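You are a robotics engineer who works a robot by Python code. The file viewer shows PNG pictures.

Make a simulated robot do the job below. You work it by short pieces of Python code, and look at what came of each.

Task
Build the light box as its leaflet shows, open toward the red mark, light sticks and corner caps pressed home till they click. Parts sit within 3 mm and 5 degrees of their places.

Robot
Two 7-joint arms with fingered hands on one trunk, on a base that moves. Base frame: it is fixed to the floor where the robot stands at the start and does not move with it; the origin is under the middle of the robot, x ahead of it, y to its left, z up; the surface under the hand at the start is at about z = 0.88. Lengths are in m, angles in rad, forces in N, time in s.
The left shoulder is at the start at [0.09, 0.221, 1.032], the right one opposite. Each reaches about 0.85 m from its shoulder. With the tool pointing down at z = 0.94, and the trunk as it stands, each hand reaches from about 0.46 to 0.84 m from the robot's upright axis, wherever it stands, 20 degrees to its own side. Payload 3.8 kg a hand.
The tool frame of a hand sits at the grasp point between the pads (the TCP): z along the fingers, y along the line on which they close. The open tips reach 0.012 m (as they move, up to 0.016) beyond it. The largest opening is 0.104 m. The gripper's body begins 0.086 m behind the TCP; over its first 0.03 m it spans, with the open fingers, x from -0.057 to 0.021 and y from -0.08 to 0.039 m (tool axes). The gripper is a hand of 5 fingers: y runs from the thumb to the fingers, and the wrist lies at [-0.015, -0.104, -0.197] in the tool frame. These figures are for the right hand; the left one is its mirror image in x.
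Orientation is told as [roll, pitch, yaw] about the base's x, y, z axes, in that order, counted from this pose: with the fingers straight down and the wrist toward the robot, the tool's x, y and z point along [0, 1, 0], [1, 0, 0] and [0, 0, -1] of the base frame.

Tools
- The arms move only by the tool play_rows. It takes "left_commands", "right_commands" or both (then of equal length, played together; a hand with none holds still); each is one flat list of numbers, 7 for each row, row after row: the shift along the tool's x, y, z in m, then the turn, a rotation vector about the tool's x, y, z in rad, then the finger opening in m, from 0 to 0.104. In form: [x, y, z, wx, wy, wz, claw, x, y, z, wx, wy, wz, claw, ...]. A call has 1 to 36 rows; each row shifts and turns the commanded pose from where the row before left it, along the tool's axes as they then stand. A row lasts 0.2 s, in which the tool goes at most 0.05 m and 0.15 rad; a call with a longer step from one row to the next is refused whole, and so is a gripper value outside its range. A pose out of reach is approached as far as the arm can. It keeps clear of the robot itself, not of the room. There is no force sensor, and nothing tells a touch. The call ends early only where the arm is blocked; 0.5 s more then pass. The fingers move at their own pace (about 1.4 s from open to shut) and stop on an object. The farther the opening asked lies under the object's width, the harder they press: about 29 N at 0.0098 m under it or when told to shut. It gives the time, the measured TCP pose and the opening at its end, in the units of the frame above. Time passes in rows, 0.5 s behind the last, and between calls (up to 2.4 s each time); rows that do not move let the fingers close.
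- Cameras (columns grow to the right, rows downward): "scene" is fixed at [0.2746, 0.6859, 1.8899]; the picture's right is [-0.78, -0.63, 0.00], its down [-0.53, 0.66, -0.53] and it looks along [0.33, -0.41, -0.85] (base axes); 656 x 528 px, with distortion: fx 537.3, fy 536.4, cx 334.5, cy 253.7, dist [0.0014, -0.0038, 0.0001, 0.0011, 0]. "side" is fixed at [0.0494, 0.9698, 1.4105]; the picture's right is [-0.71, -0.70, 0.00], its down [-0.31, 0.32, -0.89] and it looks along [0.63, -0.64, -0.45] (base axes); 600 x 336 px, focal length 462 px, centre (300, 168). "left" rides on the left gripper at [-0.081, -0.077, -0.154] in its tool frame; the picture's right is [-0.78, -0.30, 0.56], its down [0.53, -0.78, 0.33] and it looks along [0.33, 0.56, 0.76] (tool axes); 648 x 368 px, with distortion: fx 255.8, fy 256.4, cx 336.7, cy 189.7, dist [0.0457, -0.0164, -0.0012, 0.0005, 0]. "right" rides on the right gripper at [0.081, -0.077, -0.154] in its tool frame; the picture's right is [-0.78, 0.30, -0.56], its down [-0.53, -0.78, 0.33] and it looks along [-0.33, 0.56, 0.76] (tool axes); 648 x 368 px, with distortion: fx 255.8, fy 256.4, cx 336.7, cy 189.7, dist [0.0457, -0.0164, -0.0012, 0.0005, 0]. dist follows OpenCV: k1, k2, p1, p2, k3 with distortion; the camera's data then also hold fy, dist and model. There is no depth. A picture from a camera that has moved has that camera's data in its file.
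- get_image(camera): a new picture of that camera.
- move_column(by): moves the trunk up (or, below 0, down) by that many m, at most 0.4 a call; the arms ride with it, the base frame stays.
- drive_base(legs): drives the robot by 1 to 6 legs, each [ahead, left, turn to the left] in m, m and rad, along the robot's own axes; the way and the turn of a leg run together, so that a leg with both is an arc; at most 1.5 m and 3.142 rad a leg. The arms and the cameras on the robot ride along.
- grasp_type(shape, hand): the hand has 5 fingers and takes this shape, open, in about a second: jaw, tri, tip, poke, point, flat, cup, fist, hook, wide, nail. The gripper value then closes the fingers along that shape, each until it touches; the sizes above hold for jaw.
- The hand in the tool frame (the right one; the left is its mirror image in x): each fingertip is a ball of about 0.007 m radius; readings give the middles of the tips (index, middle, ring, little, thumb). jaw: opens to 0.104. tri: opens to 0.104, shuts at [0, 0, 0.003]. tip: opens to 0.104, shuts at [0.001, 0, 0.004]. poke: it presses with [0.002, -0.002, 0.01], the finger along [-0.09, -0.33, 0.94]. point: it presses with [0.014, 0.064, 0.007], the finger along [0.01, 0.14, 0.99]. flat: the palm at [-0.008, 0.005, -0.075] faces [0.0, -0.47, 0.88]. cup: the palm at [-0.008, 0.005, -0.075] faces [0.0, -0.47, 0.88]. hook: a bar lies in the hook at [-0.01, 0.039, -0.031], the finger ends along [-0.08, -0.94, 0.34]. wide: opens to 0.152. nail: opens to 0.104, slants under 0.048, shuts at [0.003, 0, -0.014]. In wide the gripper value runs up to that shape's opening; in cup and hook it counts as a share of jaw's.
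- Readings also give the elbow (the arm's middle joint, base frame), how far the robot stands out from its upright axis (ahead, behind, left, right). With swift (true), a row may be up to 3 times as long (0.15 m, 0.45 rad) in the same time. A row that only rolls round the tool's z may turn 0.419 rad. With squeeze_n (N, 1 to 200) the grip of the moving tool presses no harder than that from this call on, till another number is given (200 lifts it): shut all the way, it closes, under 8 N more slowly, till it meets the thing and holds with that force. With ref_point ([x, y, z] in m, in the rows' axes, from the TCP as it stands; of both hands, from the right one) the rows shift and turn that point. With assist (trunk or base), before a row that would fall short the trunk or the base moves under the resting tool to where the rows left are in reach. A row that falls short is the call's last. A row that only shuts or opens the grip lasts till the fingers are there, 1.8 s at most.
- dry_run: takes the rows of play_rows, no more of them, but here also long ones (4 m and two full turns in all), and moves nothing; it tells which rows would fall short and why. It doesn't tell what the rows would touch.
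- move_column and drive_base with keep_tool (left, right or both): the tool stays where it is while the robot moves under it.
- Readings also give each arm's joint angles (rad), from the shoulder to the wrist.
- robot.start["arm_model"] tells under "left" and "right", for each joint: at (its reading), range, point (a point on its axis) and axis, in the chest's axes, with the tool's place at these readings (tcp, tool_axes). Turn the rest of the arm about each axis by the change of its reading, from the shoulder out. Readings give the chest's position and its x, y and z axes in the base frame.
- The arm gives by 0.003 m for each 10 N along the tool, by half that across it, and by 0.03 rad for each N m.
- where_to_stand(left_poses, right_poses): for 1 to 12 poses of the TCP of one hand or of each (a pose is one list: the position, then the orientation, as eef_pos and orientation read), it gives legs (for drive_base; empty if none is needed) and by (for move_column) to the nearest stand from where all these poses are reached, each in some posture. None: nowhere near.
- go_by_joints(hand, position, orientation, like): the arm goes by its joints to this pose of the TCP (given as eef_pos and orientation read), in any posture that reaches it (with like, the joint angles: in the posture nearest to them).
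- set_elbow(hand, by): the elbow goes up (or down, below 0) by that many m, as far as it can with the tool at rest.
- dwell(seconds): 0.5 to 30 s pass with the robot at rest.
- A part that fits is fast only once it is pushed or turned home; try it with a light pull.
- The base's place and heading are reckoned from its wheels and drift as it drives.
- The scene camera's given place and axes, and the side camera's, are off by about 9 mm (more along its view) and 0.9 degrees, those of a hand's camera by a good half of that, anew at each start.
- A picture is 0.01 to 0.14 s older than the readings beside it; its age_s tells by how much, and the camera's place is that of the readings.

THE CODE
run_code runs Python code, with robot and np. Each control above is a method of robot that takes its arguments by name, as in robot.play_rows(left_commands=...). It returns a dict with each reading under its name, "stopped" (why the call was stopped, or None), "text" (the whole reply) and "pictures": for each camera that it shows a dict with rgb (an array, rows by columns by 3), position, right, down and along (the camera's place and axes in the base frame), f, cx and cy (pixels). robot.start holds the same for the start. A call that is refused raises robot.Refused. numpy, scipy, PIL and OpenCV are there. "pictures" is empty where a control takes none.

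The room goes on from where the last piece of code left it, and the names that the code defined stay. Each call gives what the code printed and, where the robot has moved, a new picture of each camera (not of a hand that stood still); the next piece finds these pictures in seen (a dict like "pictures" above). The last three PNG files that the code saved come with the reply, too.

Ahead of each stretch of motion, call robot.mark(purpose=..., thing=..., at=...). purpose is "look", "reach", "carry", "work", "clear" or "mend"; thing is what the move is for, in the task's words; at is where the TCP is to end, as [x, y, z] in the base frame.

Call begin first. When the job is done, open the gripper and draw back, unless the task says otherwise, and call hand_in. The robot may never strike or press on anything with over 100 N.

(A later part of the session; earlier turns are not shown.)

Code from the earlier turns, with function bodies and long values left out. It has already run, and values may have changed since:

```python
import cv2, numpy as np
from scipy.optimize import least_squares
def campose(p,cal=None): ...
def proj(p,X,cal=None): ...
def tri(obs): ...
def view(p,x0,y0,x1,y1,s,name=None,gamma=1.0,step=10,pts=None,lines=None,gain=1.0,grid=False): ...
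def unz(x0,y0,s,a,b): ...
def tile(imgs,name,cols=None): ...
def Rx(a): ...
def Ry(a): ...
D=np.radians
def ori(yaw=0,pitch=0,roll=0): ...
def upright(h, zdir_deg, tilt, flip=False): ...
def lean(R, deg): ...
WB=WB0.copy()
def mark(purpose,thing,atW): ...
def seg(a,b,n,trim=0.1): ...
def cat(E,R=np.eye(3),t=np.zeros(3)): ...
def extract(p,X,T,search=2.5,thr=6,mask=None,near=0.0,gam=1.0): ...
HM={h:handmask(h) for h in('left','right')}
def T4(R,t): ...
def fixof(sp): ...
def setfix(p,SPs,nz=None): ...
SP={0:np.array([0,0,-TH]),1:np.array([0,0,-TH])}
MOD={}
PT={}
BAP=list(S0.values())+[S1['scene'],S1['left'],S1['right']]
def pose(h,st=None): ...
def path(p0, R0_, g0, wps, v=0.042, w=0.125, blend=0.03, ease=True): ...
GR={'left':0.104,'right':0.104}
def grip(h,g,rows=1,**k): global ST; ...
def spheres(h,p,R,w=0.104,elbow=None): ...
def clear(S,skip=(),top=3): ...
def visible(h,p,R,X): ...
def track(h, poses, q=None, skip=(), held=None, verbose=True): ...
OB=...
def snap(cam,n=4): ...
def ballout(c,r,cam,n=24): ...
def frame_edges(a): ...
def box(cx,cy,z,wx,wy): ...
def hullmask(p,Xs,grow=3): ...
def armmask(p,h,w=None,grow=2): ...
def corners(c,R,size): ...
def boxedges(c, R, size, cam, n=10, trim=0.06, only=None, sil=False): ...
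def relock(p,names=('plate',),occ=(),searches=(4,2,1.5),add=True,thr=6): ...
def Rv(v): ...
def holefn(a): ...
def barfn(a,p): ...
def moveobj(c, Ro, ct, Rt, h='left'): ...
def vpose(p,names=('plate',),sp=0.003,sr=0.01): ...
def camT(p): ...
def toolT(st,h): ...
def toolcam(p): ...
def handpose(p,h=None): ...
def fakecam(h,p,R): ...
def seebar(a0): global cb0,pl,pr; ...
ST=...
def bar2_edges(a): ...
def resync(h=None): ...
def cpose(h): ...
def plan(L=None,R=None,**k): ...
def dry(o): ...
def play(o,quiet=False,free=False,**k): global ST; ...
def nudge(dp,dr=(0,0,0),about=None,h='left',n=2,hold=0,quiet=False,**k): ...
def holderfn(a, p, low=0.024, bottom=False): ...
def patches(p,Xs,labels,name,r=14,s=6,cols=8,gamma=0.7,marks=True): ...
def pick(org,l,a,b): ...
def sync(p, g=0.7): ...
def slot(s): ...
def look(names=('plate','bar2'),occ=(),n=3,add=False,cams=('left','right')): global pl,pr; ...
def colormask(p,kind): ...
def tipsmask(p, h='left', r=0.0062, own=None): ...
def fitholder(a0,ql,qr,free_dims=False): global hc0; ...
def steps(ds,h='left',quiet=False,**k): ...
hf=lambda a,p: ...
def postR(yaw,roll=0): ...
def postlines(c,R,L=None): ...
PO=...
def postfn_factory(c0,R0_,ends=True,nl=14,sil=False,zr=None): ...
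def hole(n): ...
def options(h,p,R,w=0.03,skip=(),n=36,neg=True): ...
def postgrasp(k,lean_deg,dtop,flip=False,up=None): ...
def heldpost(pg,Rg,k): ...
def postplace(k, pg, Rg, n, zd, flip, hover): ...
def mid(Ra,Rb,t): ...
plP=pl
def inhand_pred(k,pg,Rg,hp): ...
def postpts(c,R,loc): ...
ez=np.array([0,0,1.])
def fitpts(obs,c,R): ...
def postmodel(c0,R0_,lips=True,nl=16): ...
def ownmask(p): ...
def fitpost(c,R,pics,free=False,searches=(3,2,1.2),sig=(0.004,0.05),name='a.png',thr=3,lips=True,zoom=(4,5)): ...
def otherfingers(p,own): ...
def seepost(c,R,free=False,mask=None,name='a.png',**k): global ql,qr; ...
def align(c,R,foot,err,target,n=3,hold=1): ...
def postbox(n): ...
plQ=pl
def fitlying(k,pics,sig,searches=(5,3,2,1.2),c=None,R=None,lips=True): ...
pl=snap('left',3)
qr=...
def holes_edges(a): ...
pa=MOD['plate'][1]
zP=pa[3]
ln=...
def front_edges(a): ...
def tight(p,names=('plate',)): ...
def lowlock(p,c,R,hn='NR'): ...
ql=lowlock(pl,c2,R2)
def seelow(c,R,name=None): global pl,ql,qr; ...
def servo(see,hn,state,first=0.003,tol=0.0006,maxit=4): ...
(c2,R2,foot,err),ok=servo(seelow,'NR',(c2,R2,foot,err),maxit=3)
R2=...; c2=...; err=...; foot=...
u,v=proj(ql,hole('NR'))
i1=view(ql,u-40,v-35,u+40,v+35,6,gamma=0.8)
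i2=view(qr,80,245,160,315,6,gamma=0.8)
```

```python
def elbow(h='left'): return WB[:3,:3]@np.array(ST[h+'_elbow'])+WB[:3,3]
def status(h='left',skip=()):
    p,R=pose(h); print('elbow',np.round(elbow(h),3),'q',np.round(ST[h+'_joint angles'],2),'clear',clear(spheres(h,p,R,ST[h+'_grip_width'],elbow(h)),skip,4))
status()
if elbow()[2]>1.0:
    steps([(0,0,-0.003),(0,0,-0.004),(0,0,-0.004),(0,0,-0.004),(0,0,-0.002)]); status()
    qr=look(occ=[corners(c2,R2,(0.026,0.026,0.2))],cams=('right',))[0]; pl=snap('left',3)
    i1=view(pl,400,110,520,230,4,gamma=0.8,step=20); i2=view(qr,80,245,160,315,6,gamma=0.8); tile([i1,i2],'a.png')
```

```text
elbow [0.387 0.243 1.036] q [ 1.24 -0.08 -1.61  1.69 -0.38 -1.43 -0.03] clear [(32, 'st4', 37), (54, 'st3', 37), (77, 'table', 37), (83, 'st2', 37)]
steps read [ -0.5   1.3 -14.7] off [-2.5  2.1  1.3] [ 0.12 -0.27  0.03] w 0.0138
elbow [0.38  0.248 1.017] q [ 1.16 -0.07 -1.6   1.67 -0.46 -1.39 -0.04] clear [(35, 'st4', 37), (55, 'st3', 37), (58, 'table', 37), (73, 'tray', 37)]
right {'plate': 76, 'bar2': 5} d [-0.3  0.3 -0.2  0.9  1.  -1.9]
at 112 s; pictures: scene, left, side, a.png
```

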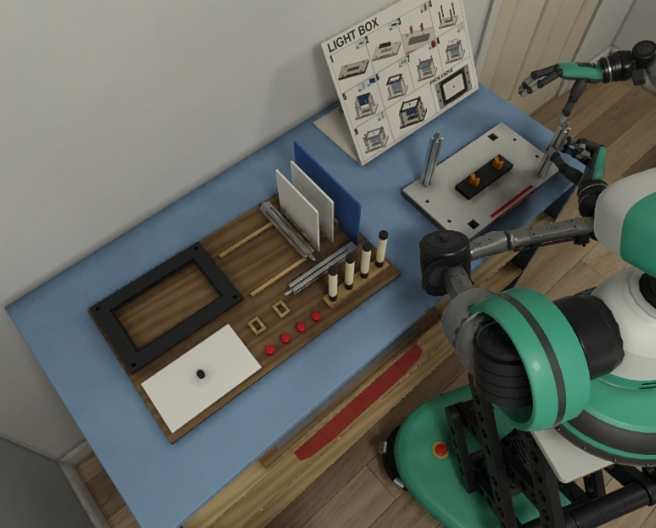

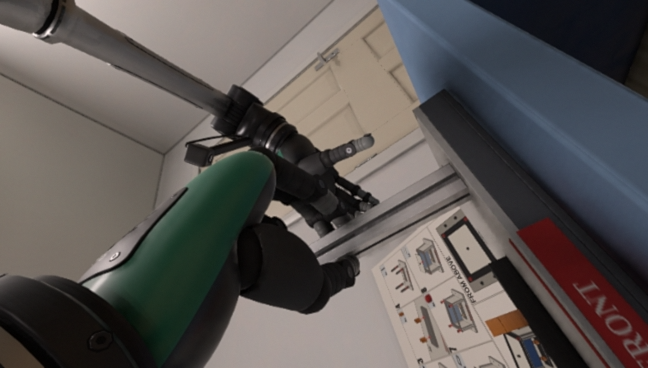

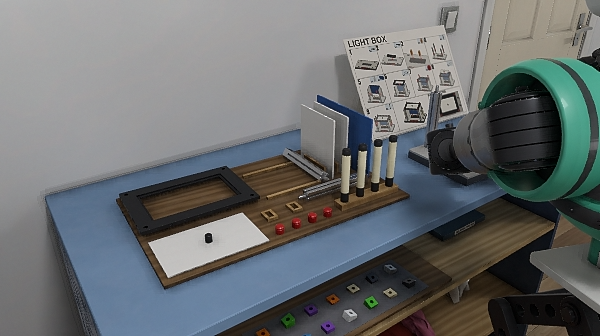

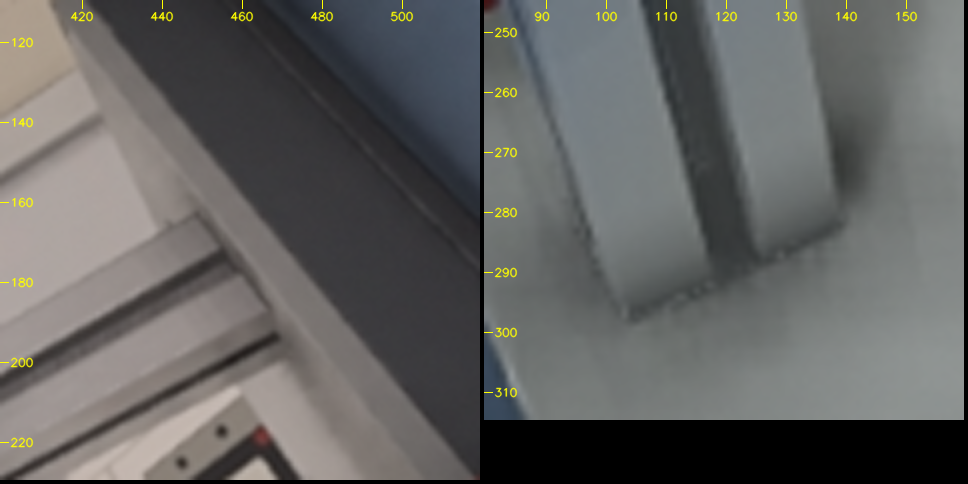

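```python
postbox('NR')
p,R=cpose('left'); mark('clear','post',p+[-0.02,0,0.12])
grip('left',0.042)
o=plan(L=[(p+[-0.02,0,0.025],None,None,0.025),(p+[-0.025,0.005,0.125],None)]); track('left',o['left'],skip=('pNR',)); play(o,free=True); status()
sc=snap('scene',6); sd=snap('side',6); pr=snap('right',3)
PO[3]=[np.array([0.692,0.3955,0.903]),postR(180,45)]
i1=view(plP,345,62,390,110,10,gamma=0.7,step=5); i2=view(plQ,415,110,465,158,10,gamma=0.7,step=5); i3=view(sc,250,192,325,267,6,gamma=0.8); i4=view(sd,275,140,335,188,8,gamma=0.8)
tile([i1,i2,i3,i4],'a.png',2)
```

```text
grip 0.0416 [[-0.0076, 0.0277, 0.0046], [0.0092, 0.0282, 0.004], [0.0253, -0.0074, -0.0565], [0.0374, -0.0093, -0.0614], [0.0004, -0.0289, 0.0029]] None
left n 5 bad [] margin 0.25 end q [ 1.3  -0.15 -1.39  1.8  -0.27 -1.54 -0.28] elbow [0.38 0.22 1.06] clear [(40, 'st4', 37, 0), (42, 'st4', 37, 1), (42, 'st4', 37, 2), (45, 'st4', 37, 3)]
left miss mm [-2.3 -0.5 -1.6] deg [ 0.35 -0.16 -0.08] w 41.6 q [ 1.5  -0.13 -1.51  1.8  -0.11 -1.58 -0.09] t 115.1
elbow [0.402 0.22  1.114] q [ 1.5  -0.13 -1.51  1.8  -0.11 -1.58 -0.09] clear [(34, 'pNR', 10), (62, 'st4', 37), (86, 'st3', 37), (115, 'st2', 37)]
at 115 s; pictures: scene, left, side, a.png
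```

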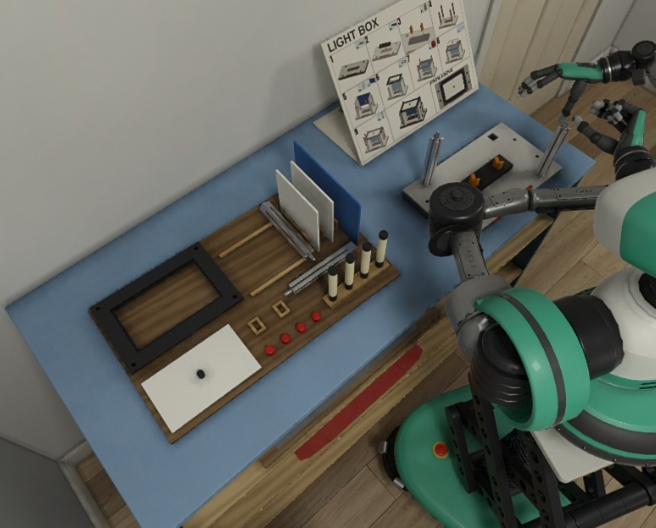

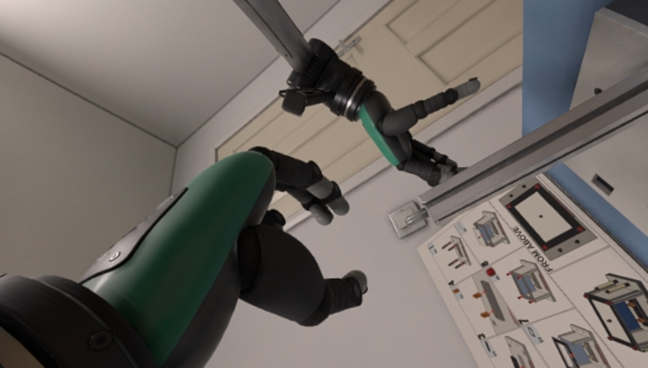

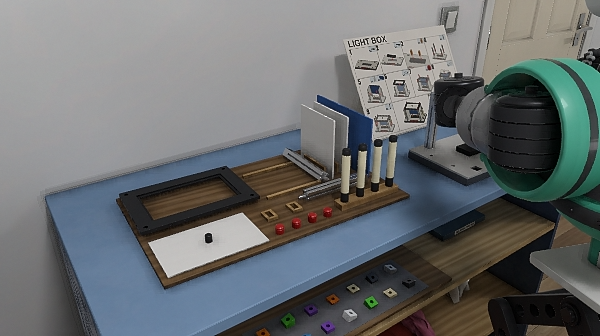

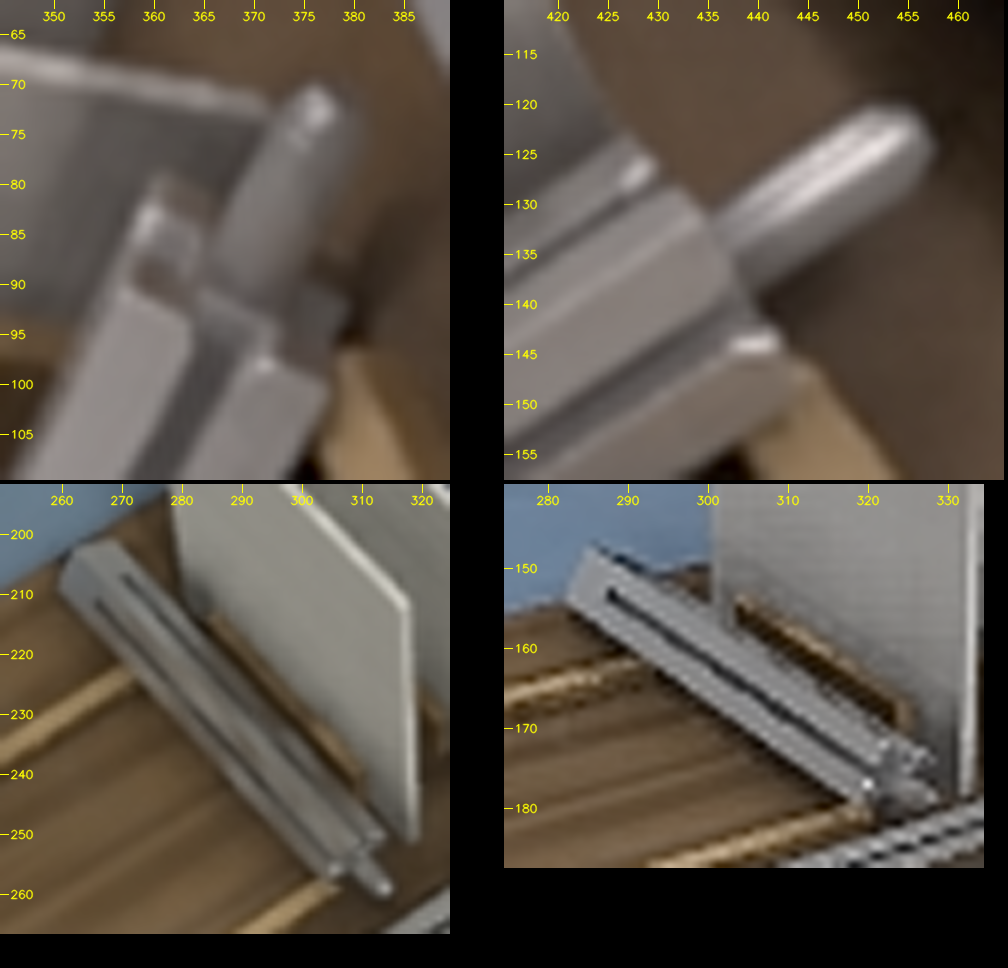

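```python
c,R=PO[3]; L2=0.0845
cs=[np.array([i*.01,j*.01,0]) for i in(-1,1) for j in(-1,1)]
T_=max(cs,key=lambda v:(R@v)[2]); L_=max(cs,key=lambda v:(R@v)[1]); R_=-L_; B_=-T_
obs=[(plP,T_+L2*ez,(356.3,90.2)),(plP,L_+L2*ez,(377.6,100.3)),(plP,R_+L2*ez,(360.2,78.6)),(plP,B_+L2*ez,(379.6,91.5)),(plQ,T_+L2*ez,(432,128)),(plQ,L_+L2*ez,(444.5,147)),(plQ,(L2+0.018)*ez,(455.5,122.5)),
(sc,L_-L2*ez,(259.3,208)),(sc,T_-L2*ez,(262.5,202)),(sc,R_-L2*ez,(268,200.5)),(sc,L_+L2*ez,(305,259)),(sc,R_+L2*ez,(314,250.5)),(sd,T_-L2*ez,(285.7,147.5)),(sd,L_-L2*ez,(282,154.5)),(sd,T_+L2*ez,(323,170.7)),(sd,R_+L2*ez,(328,173.5))]
c,R=fitpts([(p,l,np.array(uv)) for p,l,uv in obs],c,R); print(c,R); PO[3]=[c,R]
# rack rail beside the white panel
print('rack top near',tri([(plQ,(397.5,129.5)),(plP,(343,93)),(sd,(324.5,168.3))]))
i1=view(plP,310,62,390,180,5,gamma=0.7,lines=postlines(c,R)); i2=view(plQ,280,110,465,250,4,gamma=0.7,lines=postlines(c,R)); tile([i1,i2],'a.png')
```

```text
res [-1.1 -1.  -1.6 -0.2  0.2 -0.8  0.5 -3.3  0.5  3.1 -0.   2.4 -0.3  0.8 -0.2  0.9 -0.3 -0.   0.8  0.6 -1.  -0.7  0.2 -0.6 -0.3 -0.5 -0.  -0.6 -0.3  0.4  0.5
 -0.1] rot [-12.4   0.9  -0.4]
[0.6914 0.3955 0.903 ] [[-0.0148  0.008  -0.9999]
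 [-0.8422 -0.5391  0.0082]
 [-0.5389  0.8422  0.0148]]
rack top near (array([0.6295, 0.3747, 0.9135]), array([ 0.3,  1.4, -0.2, -0.8,  1.1, -1.6]))
at 115 s; pictures: a.png
```

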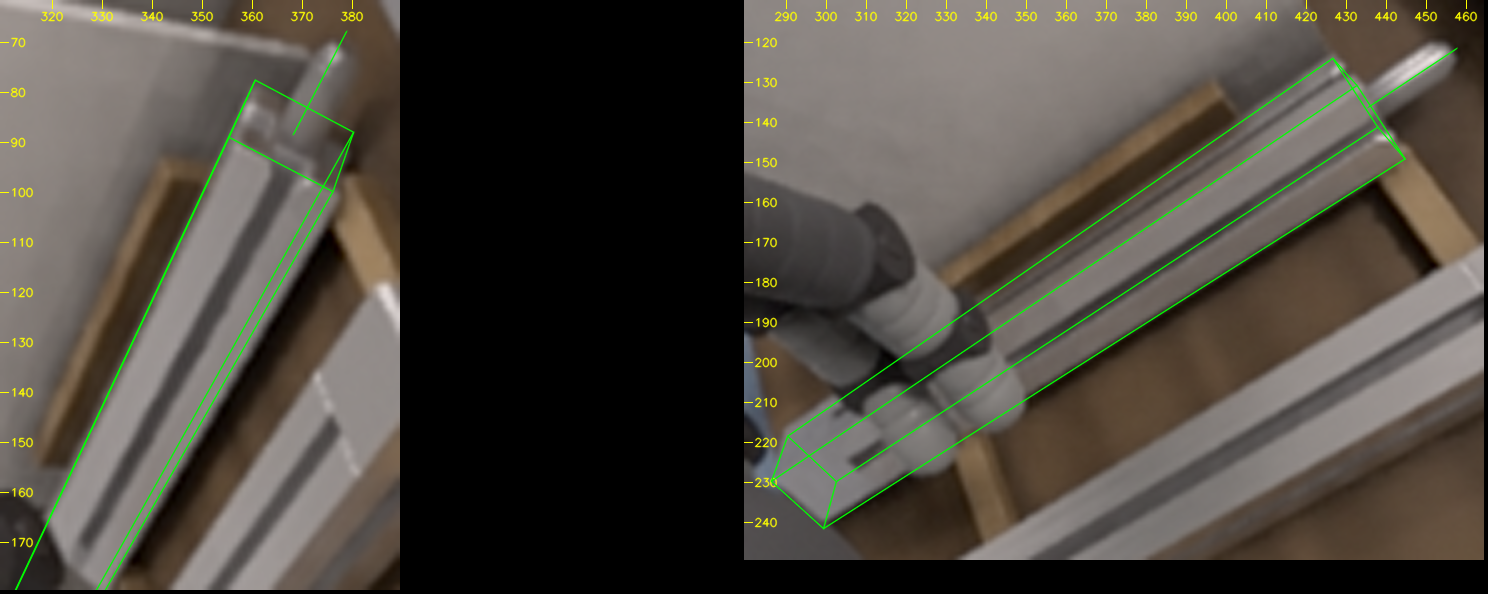

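```python
for nm,zd,flip,tilts,dz in(('FR',-90,False,(0,15,30),0.105),('FR',0,True,(0,15,25),0.105)):
    for tl in tilts:
        p=hole(nm)+[0,0,dz]; print(nm,zd,flip,tl)
        for c_,a in options('left',p,upright('left',zd,tl,flip),n=24):
            if a[1][2]>1.03: print('   ',np.round(a[0],1),np.round(a[1],2),'mg %.2f'%a[2],c_)
OB['rack']=(0.628,0.722,0.362,0.379,0.888,0.914)
for yaw in(-90,90):
  for ln_ in (0,15,25):
    Rg=Rx(D(-40))@lean(ori(yaw),-ln_ if yaw<0 else ln_); pg=np.array([0.66,0.4003,0.9062])-0.0035*Rg[:,2]; print('pick yaw',yaw,'lean',ln_)
    S=spheres('left',pg,Rg,0.03); S=np.delete(S,list(range(16,26)),0); print('  hand',clear(S,(),4))
    for c_,a in options('left',pg,Rg,n=12,skip=('tray','table','rack','w1'),neg=False): print('   ',np.round(a[0],1),np.round(a[1],2),'mg %.2f'%a[2],c_)
```

```text
FR -90 False 0
    [ 1.4  0.3 -1.6  1.5 -0.6 -0.6 -2.8] [0.44 0.35 1.07] mg 0.20 (-10, 'st3', 37)
    [ 1.5  0.3 -1.9  1.5 -0.6 -0.7 -2.6] [0.45 0.34 1.11] mg 0.43 (7, 'h1', 2)
    [ 1.7  0.2 -2.1  1.5 -0.5 -0.8 -2.4] [0.45 0.32 1.16] mg 0.46 (7, 'h1', 2)
    [ 1.9  0.1 -2.3  1.5 -0.5 -0.9 -2.2] [0.44 0.29 1.19] mg 0.25 (7, 'h1', 2)
FR -90 False 15
    [ 1.3  0.3 -1.4  1.5 -0.  -0.6  2.7] [0.43 0.36 1.06] mg 0.31 (-13, 'st3', 37)
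    [ 1.9  0.2 -2.1  1.5 -0.1 -0.7 -2.7] [0.44 0.32 1.2 ] mg 0.28 (40, 'pFL', 3)
    [ 2.   0.1 -2.3  1.5 -0.1 -0.7 -2.4] [0.43 0.29 1.24] mg 0.22 (40, 'pFL', 3)
FR -90 False 30
    [ 1.2  0.3 -1.2  1.5  0.3 -0.9  2.1] [0.43 0.34 1.05] mg 0.66 (-12, 'st3', 37)
    [ 1.4  0.3 -1.4  1.5  0.4 -0.8  2.3] [0.44 0.34 1.09] mg 0.70 (4, 'st3', 37)
    [ 1.6  0.3 -1.7  1.5  0.4 -0.7  2.5] [0.45 0.34 1.14] mg 0.47 (46, 'st3', 37)
    [ 1.8  0.3 -1.9  1.5  0.4 -0.7  2.8] [0.45 0.33 1.19] mg 0.23 (48, 'pFL', 3)
FR 0 True 0
    [ 1.4  0.  -1.6  1.4 -0.4 -1.1  0.1] [0.41 0.27 1.07] mg 0.44 (-7, 'pNR', 1)
    [ 1.5  0.  -1.8  1.4 -0.2 -1.1  0.3] [0.42 0.26 1.11] mg 0.41 (-7, 'pNR', 1)
    [ 1.7 -0.  -2.   1.4 -0.1 -1.2  0.5] [0.42 0.24 1.15] mg 0.36 (-7, 'pNR', 1)
    [ 1.9 -0.1 -2.2  1.4  0.  -1.2  0.6] [0.41 0.22 1.19] mg 0.27 (-7, 'pNR', 1)
    [ 2.  -0.2 -2.3  1.4  0.2 -1.1  0.8] [0.39 0.2  1.23] mg 0.16 (-7, 'pNR', 1)
FR 0 True 15
    [ 1.3  0.  -1.4  1.4 -0.1 -1.1 -0.1] [0.41 0.27 1.06] mg 0.44 (-2, 'pNR', 1)
    [ 1.5  0.1 -1.6  1.4 -0.  -1.1  0.1] [0.42 0.27 1.1 ] mg 0.45 (-2, 'pNR', 1)
    [ 1.7  0.  -1.8  1.4  0.1 -1.1  0.3] [0.43 0.26 1.15] mg 0.43 (-2, 'pNR', 1)
    [ 1.8 -0.  -2.   1.4  0.2 -1.   0.5] [0.42 0.25 1.19] mg 0.38 (-2, 'pNR', 1)
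    [ 2.  -0.1 -2.2  1.4  0.3 -1.   0.7] [0.4  0.23 1.23] mg 0.29 (-2, 'pNR', 1)
    [ 2.1 -0.2 -2.3  1.4  0.4 -0.9  0.9] [0.38 0.21 1.27] mg 0.18 (-2, 'pNR', 1)
FR 0 True 25
    [ 1.2 -0.  -1.2  1.4  0.  -1.1 -0.3] [0.4  0.26 1.03] mg 0.39 (5, 'pNR', 1)
    [ 1.4  0.  -1.4  1.4  0.1 -1.1 -0.1] [0.42 0.27 1.07] mg 0.44 (5, 'pNR', 1)
    [ 1.5  0.1 -1.6  1.4  0.2 -1.   0.1] [0.43 0.27 1.12] mg 0.46 (5, 'pNR', 1)
    [ 1.7  0.  -1.8  1.4  0.3 -1.   0.3] [0.43 0.27 1.17] mg 0.45 (5, 'pNR', 1)
    [ 1.9 -0.  -2.   1.4  0.4 -0.9  0.4] [0.42 0.25 1.21] mg 0.40 (5, 'pNR', 1)
    [ 2.  -0.1 -2.1  1.4  0.5 -0.8  0.6] [0.4  0.24 1.25] mg 0.32 (5, 'pNR', 1)
    [ 2.2 -0.2 -2.3  1.4  0.6 -0.8  0.8] [0.38 0.22 1.28] mg 0.21 (5, 'pNR', 1)
pick yaw -90 lean 0
  hand [(-3, 'tray', 20), (1, 'rack', 10), (4, 'table', 20), (5, 'w1', 10)]
    [ 0.7  0.7  0.2  0.8 -1.3  1.8  1.6] [0.36 0.52 1.  ] mg 0.20 (43, 'w2', 10)
    [ 0.7  0.7  0.2  0.8  1.8 -1.8 -1.6] [0.36 0.52 1.  ] mg 0.20 (43, 'w2', 10)
    [ 0.7  1.  -0.3  0.8 -0.8  1.6  1.5] [0.35 0.56 1.04] mg 0.37 (43, 'w2', 10)
    [ 0.7  1.  -0.3  0.8  2.3 -1.6 -1.7] [0.35 0.56 1.04] mg 0.37 (43, 'w2', 10)
    [ 1.   1.1 -1.1  0.8 -0.3  1.5  1.3] [0.36 0.58 1.08] mg 0.48 (43, 'w2', 10)
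    [ 1.5  1.1 -2.   0.8  0.1  1.5  1.1] [0.38 0.57 1.13] mg 0.50 (43, 'w2', 10)
pick yaw -90 lean 15
  hand [(-3, 'tray', 20), (-1, 'rack', 10), (4, 'table', 20), (4, 'w1', 10)]
    [ 0.3  1.  -0.   1.2 -0.8  1.3  1.4] [0.29 0.59 1.02] mg 0.69 (42, 'w2', 10)
    [ 0.3  1.  -0.   1.2  2.4 -1.3 -1.8] [0.29 0.59 1.02] mg 0.48 (42, 'w2', 10)
    [ 0.6  1.3 -0.7  1.2 -0.2  1.2  1.1] [0.31 0.62 1.09] mg 0.82 (42, 'w2', 10)
    [ 1.9  1.3 -2.4  1.2  0.3  1.2  0.8] [0.34 0.61 1.16] mg 0.13 (42, 'w2', 10)
    [-0.9  2.1  0.   1.2  0.8  1.3  0.6] [0.38 0.56 1.21] mg 0.20 (42, 'w2', 10)
    [-0.9  2.1  0.   1.2 -2.3 -1.3 -2.6] [0.38 0.56 1.21] mg 0.20 (42, 'w2', 10)
    [-1.   2.4 -0.3  1.2  1.3  1.6  0.4] [0.42 0.5  1.23] mg 0.13 (42, 'w2', 10)
    [-1.   2.4 -0.3  1.2 -1.8 -1.6 -2.7] [0.42 0.5  1.23] mg 0.13 (42, 'w2', 10)
pick yaw -90 lean 25
  hand [(-3, 'rack', 10), (-3, 'tray', 20), (3, 'w1', 10), (4, 'table', 20)]
    [2.  0.4 2.4 1.4 1.9 1.9 0.2] [0.45 0.41 1.21] mg 0.12 (41, 'w2', 10)
    [ 0.4  0.4  0.7  1.4 -1.6  1.7  1.5] [0.3  0.47 0.92] mg 0.32 (41, 'w2', 10)
    [ 0.4  0.4  0.7  1.4  1.5 -1.7 -1.6] [0.3  0.47 0.92] mg 0.32 (41, 'w2', 10)
    [ 0.2  0.7  0.4  1.4 -1.2  1.4  1.5] [0.27 0.55 0.95] mg 0.63 (41, 'w2', 10)
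    [ 0.2  0.7  0.4  1.4  1.9 -1.4 -1.7] [0.27 0.55 0.95] mg 0.63 (41, 'w2', 10)
    [ 0.1  1.   0.2  1.4 -0.7  1.1  1.3] [0.26 0.61 1.01] mg 0.88 (41, 'w2', 10)
    [ 0.1  1.   0.2  1.4  2.4 -1.1 -1.9] [0.26 0.61 1.01] mg 0.44 (41, 'w2', 10)
    [ 0.1  1.4 -0.3  1.4 -0.1  1.   0.9] [0.28 0.64 1.1 ] mg 1.01 (41, 'w2', 10)
    [-0.9  1.8  0.3  1.4  0.5  1.   0.6] [0.32 0.62 1.17] mg 0.25 (41, 'w2', 10)
    [-0.9  1.8  0.3  1.4 -2.7 -1.  -2.6] [0.32 0.62 1.17] mg 0.19 (41, 'w2', 10)
    [-0.8  2.1 -0.1  1.4  1.   1.3  0.3] [0.37 0.57 1.23] mg 0.35 (41, 'w2', 10)
    [-0.8  2.1 -0.1  1.4 -2.1 -1.3 -2.8] [0.37 0.57 1.23] mg 0.19 (41, 'w2', 10)
pick yaw 90 lean 0
  hand [(-3, 'tray', 10), (1, 'rack', 20), (4, 'table', 10), (5, 'w1', 20)]
    [ 2.2 -0.1  2.3  1.5  1.   1.1 -2.3] [0.41 0.28 1.28] mg 0.28 (43, 'w2', 30)
    [ 2.2 -0.1  2.3  1.5 -2.1 -1.1  0.8] [0.41 0.28 1.28] mg 0.28 (43, 'w2', 30)
    [ 1.   1.2 -0.8  1.5 -1.8  1.6 -1. ] [0.35 0.59 1.1 ] mg 0.37 (43, 'w2', 30)
    [ 1.   1.2 -0.8  1.5  1.4 -1.6  2.1] [0.35 0.59 1.1 ] mg 0.37 (43, 'w2', 30)
    [-1.   1.9  0.9  1.5 -1.4  1.3 -1. ] [0.36 0.59 1.2 ] mg 0.17 (43, 'w2', 30)
    [-1.   1.9  0.9  1.5  1.8 -1.3  2.1] [0.36 0.59 1.2 ] mg 0.17 (43, 'w2', 30)
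    [ 2.2  1.2 -2.3  1.5 -1.4  1.3 -1. ] [0.36 0.59 1.2 ] mg 0.30 (43, 'w2', 30)
    [ 2.2  1.2 -2.3  1.5  1.8 -1.3  2.1] [0.36 0.59 1.2 ] mg 0.30 (43, 'w2', 30)
    [-0.6  2.2  0.2  1.5 -0.9  1.  -1.2] [0.37 0.54 1.28] mg 0.32 (43, 'w2', 30)
    [-0.6  2.2  0.2  1.5  2.3 -1.   1.9] [0.37 0.54 1.28] mg 0.32 (43, 'w2', 30)
pick yaw 90 lean 15
  hand [(-5, 'tray', 15), (1, 'rack', 20), (2, 'table', 15), (5, 'w1', 20)]
    [ 2.2 -0.3  2.2  1.8  1.4  0.9 -2.4] [0.39 0.24 1.28] mg 0.15 (43, 'w2', 30)
    [ 2.2 -0.3  2.2  1.8 -1.8 -0.9  0.7] [0.39 0.24 1.28] mg 0.15 (43, 'w2', 30)
    [ 0.4  0.9 -0.   1.8 -2.2  1.8 -0.9] [0.31 0.57 1.01] mg 0.23 (42, 'st1', 32)
    [ 0.4  0.9 -0.   1.8  0.9 -1.8  2.2] [0.31 0.57 1.01] mg 0.23 (42, 'st1', 32)
    [ 0.7  1.3 -0.6  1.8 -1.9  1.4 -0.7] [0.32 0.62 1.11] mg 0.57 (43, 'w2', 30)
    [ 0.7  1.3 -0.6  1.8  1.3 -1.4  2.4] [0.32 0.62 1.11] mg 0.57 (43, 'w2', 30)
    [-0.6  1.9  0.4  1.8 -1.5  1.1 -0.7] [0.33 0.61 1.22] mg 0.58 (43, 'w2', 30)
    [-0.6  1.9  0.4  1.8  1.6 -1.1  2.4] [0.33 0.61 1.22] mg 0.56 (43, 'w2', 30)
    [-0.4  2.3 -0.   1.8 -1.1  0.7 -0.8] [0.35 0.55 1.31] mg 0.29 (43, 'w2', 30)
    [-0.4  2.3 -0.   1.8  2.1 -0.7  2.3] [0.35 0.55 1.31] mg 0.29 (43, 'w2', 30)
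pick yaw 90 lean 25
  hand [(-6, 'tray', 15), (1, 'rack', 20), (1, 'table', 15), (5, 'w1', 20)]
    [ 0.3  0.9  0.1  1.9 -2.3  1.7 -0.8] [0.29 0.58 1.  ] mg 0.35 (33, 'st1', 32)
    [ 0.3  0.9  0.1  1.9  0.8 -1.7  2.4] [0.29 0.58 1.  ] mg 0.35 (33, 'st1', 32)
    [ 0.4  1.4 -0.4  1.9 -2.   1.3 -0.5] [0.3  0.63 1.11] mg 0.61 (36, 'st1', 2)
    [ 0.4  1.4 -0.4  1.9  1.2 -1.3  2.6] [0.3  0.63 1.11] mg 0.39 (36, 'st1', 2)
    [-0.4  1.9  0.2  1.9 -1.7  0.9 -0.4] [0.32 0.62 1.23] mg 0.61 (36, 'st1', 2)
    [-0.4  1.9  0.2  1.9  1.4 -0.9  2.7] [0.32 0.62 1.23] mg 0.28 (36, 'st1', 2)
    [-0.3  2.3 -0.1  1.9 -1.3  0.5 -0.4] [0.34 0.54 1.33] mg 0.25 (36, 'st1', 2)
    [-0.3  2.3 -0.1  1.9  1.8 -0.5  2.7] [0.34 0.54 1.33] mg 0.25 (36, 'st1', 2)
at 115 s; pictures: none, as the robot has not moved
```

```python
Rd=lean(ori(0),28); pd0=np.array([0.685,0.3884,0.9187])-0.0035*Rd[:,2]; ph=pd0+[0,0.012,0.035]
p,R=cpose('left')
o=plan(L=[(p+[0.01,0.04,0.07],None),((0.53,0.15,1.21),mid(R,Rd,0.55)),((0.64,0.42,1.15),Rd,0.066),(ph+[0,0.02,0.05],Rd),(ph,Rd,0.066,0.025)]); o['left']+=[o['left'][-1]]
q=track('left',o['left']); S=spheres('left',pd0,Rd,0.066); print(clear(np.delete(S,list(range(11,26)),0),(),5))
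if dry(o):
    mark('reach','post',pd0); ST=robot.grasp_type(shape='tip',hand='left'); GR['left']=0.104; print(ST['left_fingertips'])
    o=plan(L=[(p+[0.01,0.04,0.07],None),((0.53,0.15,1.21),mid(R,Rd,0.55)),((0.64,0.42,1.15),Rd,0.066),(ph+[0,0.02,0.05],Rd),(ph,Rd,0.066,0.025)]); o['left']+=[o['left'][-1]]
    play(o,free=True); status(); print(ST['left_fingertips']); pl=snap('left')
    view(pl,200,60,560,368,3,'a.png',gamma=0.7,step=20,lines=postlines(*PO[3]))
```

```text
left n 29 bad [] margin 0.00 end q [ 0.47  0.47  0.47  1.76  0.73 -1.59  0.25] elbow [0.31 0.48 0.93] clear [(-11, 'st1', 37, 13), (-11, 'st2', 37, 11), (-11, 'st3', 37, 10), (-9, 'st1', 37, 14)]
[(2, 'rack', 10), (3, 'w1', 10), (24, 'tray', 15), (31, 'table', 15), (41, 'w2', 10)]
dry 29 rows: every row is in reach
[[-0.0005, 0.0584, 0.0022], [0.0085, -0.0034, -0.0433], [0.0251, -0.0063, -0.0554], [0.0374, -0.0093, -0.0614], [0.0006, -0.0595, 0.0026]]
left miss mm [ 0.4 -0.2 -0.5] deg [ 0.04 -0.23 -0.09] w 68.2 q [ 0.3   0.8   0.31  1.75  1.02 -1.34  0.45] t 122.2
elbow [0.291 0.558 0.977] q [ 0.3   0.8   0.31  1.75  1.02 -1.34  0.45] clear [(14, 'w1', 10), (37, 'rack', 30), (47, 'tray', 20), (52, 'w2', 10)]
[[0.0001, 0.0401, 0.0046], [0.0097, -0.0041, -0.0478], [0.0251, -0.0063, -0.0554], [0.0363, -0.0081, -0.0611], [0.0005, -0.0412, 0.0029]]
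at 122 s; pictures: scene, left, side, a.png
```

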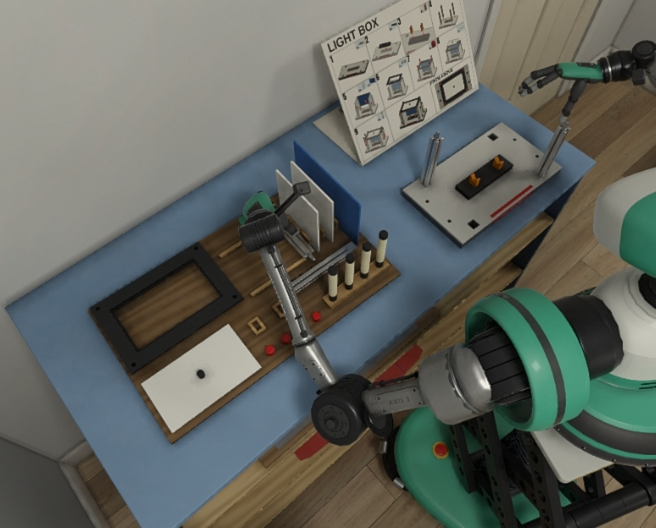

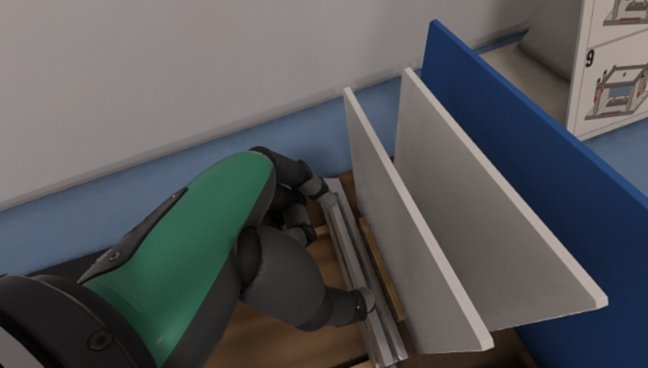

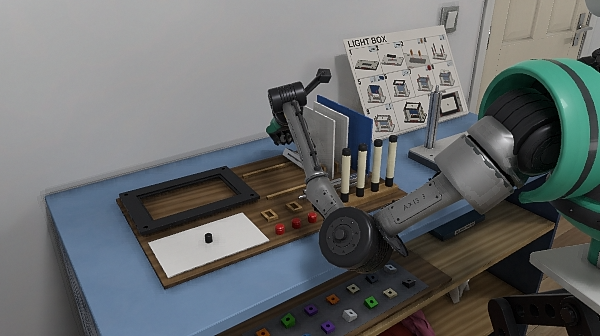

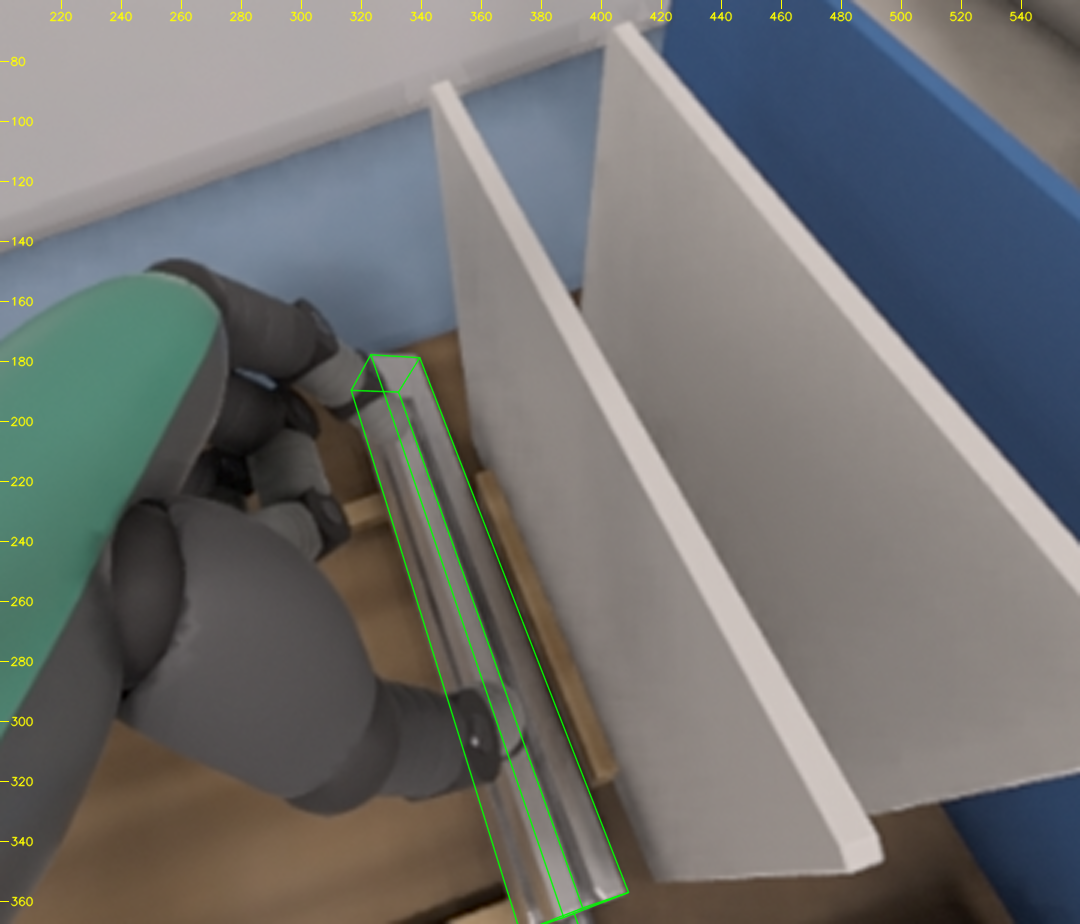

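```python
sd2=snap('side',4); sc2=snap('scene',4)
i1=view(sd,335,125,415,215,6,gamma=0.8); i2=view(sd2,335,125,415,215,6,gamma=0.8); i3=view(sc2,320,220,400,310,6,gamma=0.8,pts=[PT['st%d'%i] for i in(1,2,3,4)]); tile([i1,i2,i3],'a.png')
plD=pl
for n,(a_,b_) in dict(w1f=(440,85),w1n=(862,840),w2f=(621,26)).items(): print(n,proj(pl,PT[n]),unz(200,60,3,a_,b_))
pl['mask']=HM['left']|hullmask(pl,tipsmask(pl,r=0.009),2)
c_old=[x.copy() for x in PO[3]]
fitlying(3,[pl,sc,sd],[.001,.001,.001,.05,.005,.005],searches=(1.5,1.2))
view(pl,310,170,420,368,5,'b.png',gamma=0.7,lines=postlines(*PO[3]))
```

```text
w1f [348.0989  87.2454] [346.3333  88.    ]
w1n [489.4806 341.1972] [487.     339.6667]
w2f [407.7975  68.4722] [406.6667  68.3333]
fit [691.1 396.  903.1 -75.6 -12.    2.2  20.  169.    4.8  19. ] sd [ 0.4  0.1  0.2 11.6  4.5  1.9  0.   0.   0.   0. ] n [81, 152, 122] med 0.14
3 [[-0.007, -0.001, -1.0], [-0.881, -0.474, 0.007], [-0.474, 0.881, 0.002]]
at 122 s; pictures: a.png, b.png
```

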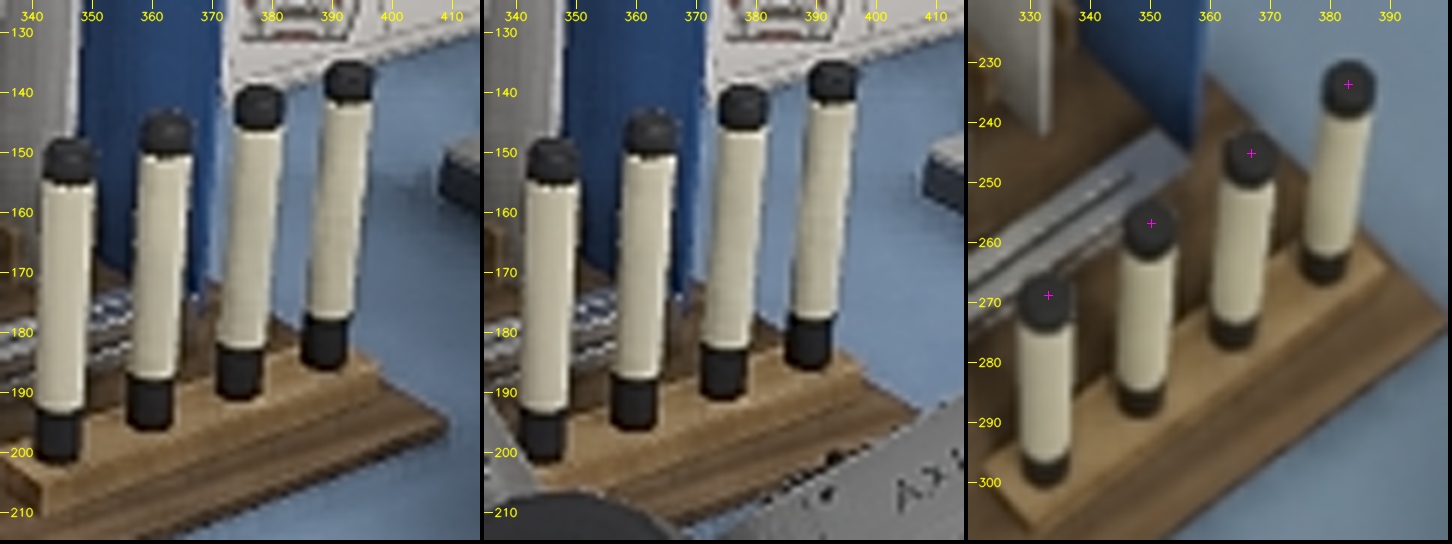

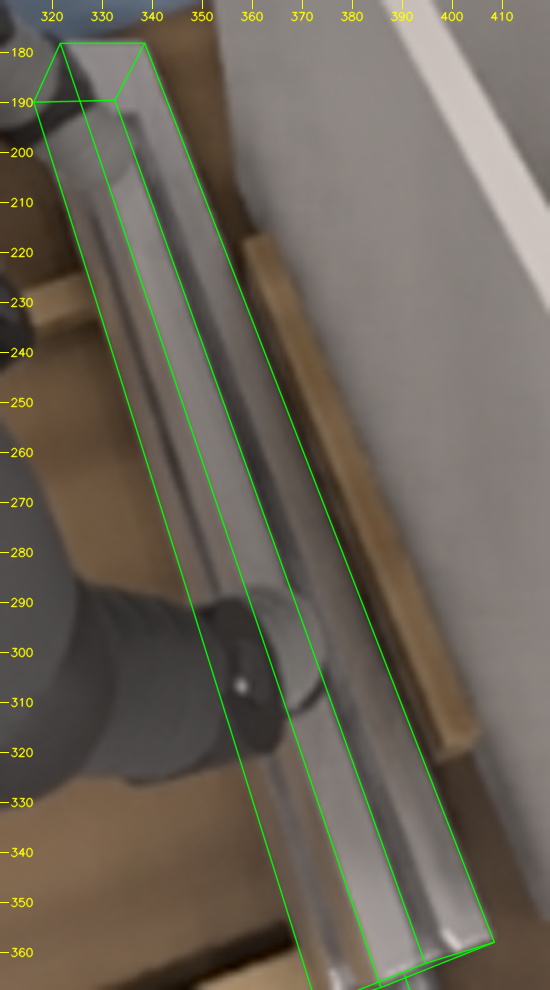

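```python
sync(pl,0.5)
Rd=Ry(D(-0.5))@lean(ori(0),28); tp=lambda y,z:np.array([0.685,y+0.0005,z])-0.0037*Rd[:,2]
mark('work','post',tp(0.42,0.9192))
ps=path(*cpose('left'),0.066,[(tp(0.3915,0.927),Rd,0.066,0.015)])+[(tp(y,z),Rd,0.066) for y,z in((0.3897,0.920),(0.3897,0.9162),(0.393,0.9168),(0.398,0.918),(0.404,0.9192),(0.412,0.9192),(0.42,0.9192))]
play({'left':ps}); print(ST['left_fingertips']); pl=snap('left',3); sd=snap('side',3); sc=snap('scene',3)
i1=view(pl,280,150,450,368,3,gamma=0.7,step=20); i2=view(sd,265,125,345,200,8,gamma=0.8); i3=view(sc,235,190,325,275,7,gamma=0.8); tile([i1,i2,i3],'a.png')
```

```text
seen-cmd [0.2 0.9 0.3] [-0.09 -0.12 -0.02]
left miss mm [-0.2 -0.3  3.2] deg [-0.25 -0.07  0.02] w 58.0 q [ 0.23  0.77  0.36  1.71  1.04 -1.28  0.36] t 124.5
[[-0.001, 0.0348, 0.0045], [0.01, -0.0035, -0.0509], [0.0255, -0.0062, -0.0586], [0.0364, -0.0077, -0.0644], [-0.0025, -0.0351, 0.0037]]
at 125 s; pictures: scene, left, side, a.png
```

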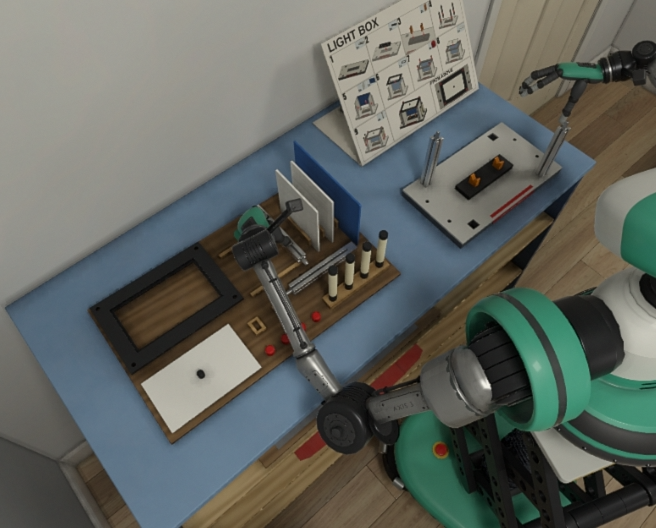

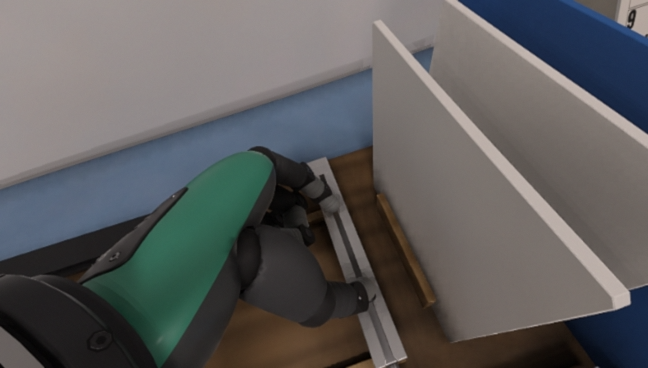

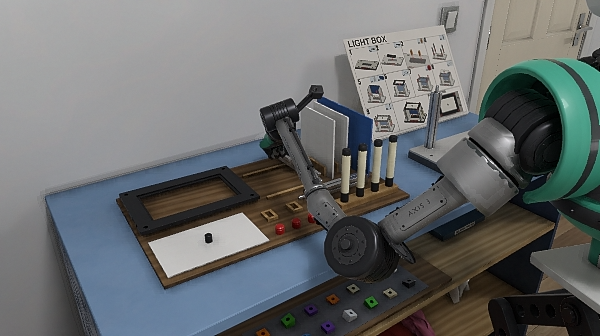

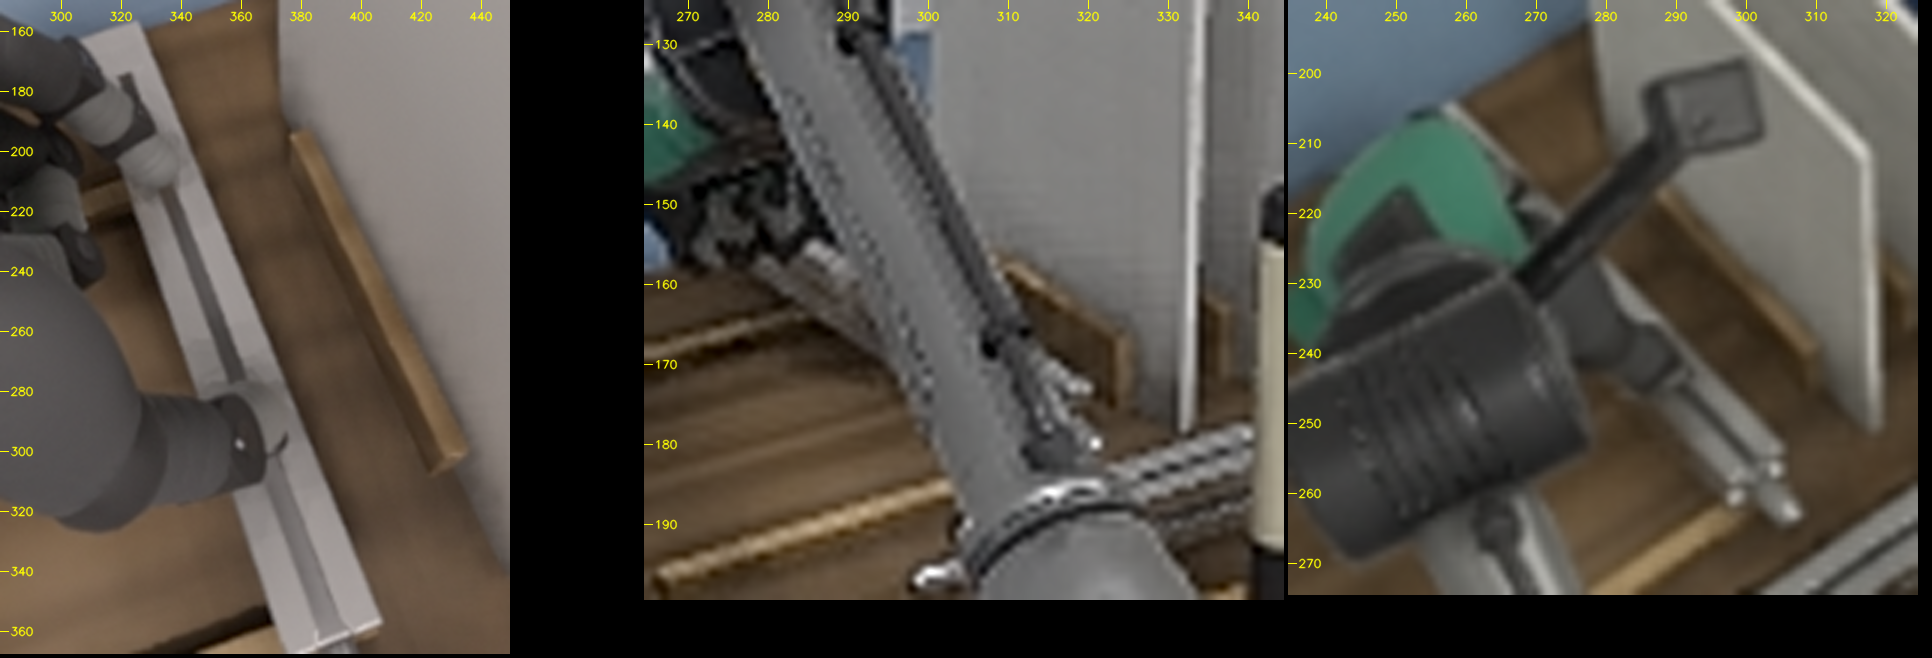

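```python
ps=[(tp(y,z),Rd,0.066) for y,z in((0.43,0.9198),(0.445,0.9198),(0.46,0.9198),(0.472,0.9198),(0.478,0.9198),(0.478,0.926),(0.478,0.945),(0.478,0.97))]
mark('work','post',tp(0.478,0.97)); play({'left':ps},free=True); pl=snap('left',3); sc=snap('scene',3); sd=snap('side',3); status()
pl['mask']=HM['left']|hullmask(pl,tipsmask(pl,r=0.009),2); sc['mask']=armmask(sc,'left'); sd['mask']=armmask(sd,'left')
fitlying(3,[pl,sc,sd],[.003,.004,.0003,.003,.003,.05],searches=(5,3,2,1.2),c=np.array([0.691,0.475,0.9057]),R=postR(180))
i1=view(pl,280,150,470,368,4,gamma=0.7,step=20,lines=postlines(*PO[3])); tile([i1],'a.png')
```

```text
left miss mm [-1.2 -0.3 -0.7] deg [ 0.04  0.33 -0.03] w 63.9 q [ 0.25  0.88  0.47  1.63  1.15 -1.38  0.28] t 127.0
elbow [0.285 0.582 0.995] q [ 0.25  0.88  0.47  1.63  1.15 -1.38  0.28] clear [(63, 'tray', 20), (70, 'table', 37), (92, 'w1', 10), (102, 'rack', 10)]
fit [690.  477.7 906.    0.1  -1.3  -4.4  20.  169.    4.8  19. ] sd [0.3 0.1 0.4 4.5 5.7 3.1 0.  0.  0.  0. ] n [41, 35, 54] med 0.10
3 [[0.001, -0.004, -1.0], [0.0, -1.0, 0.004], [-1.0, -0.0, -0.001]]
at 127 s; pictures: scene, left, side, a.png
```

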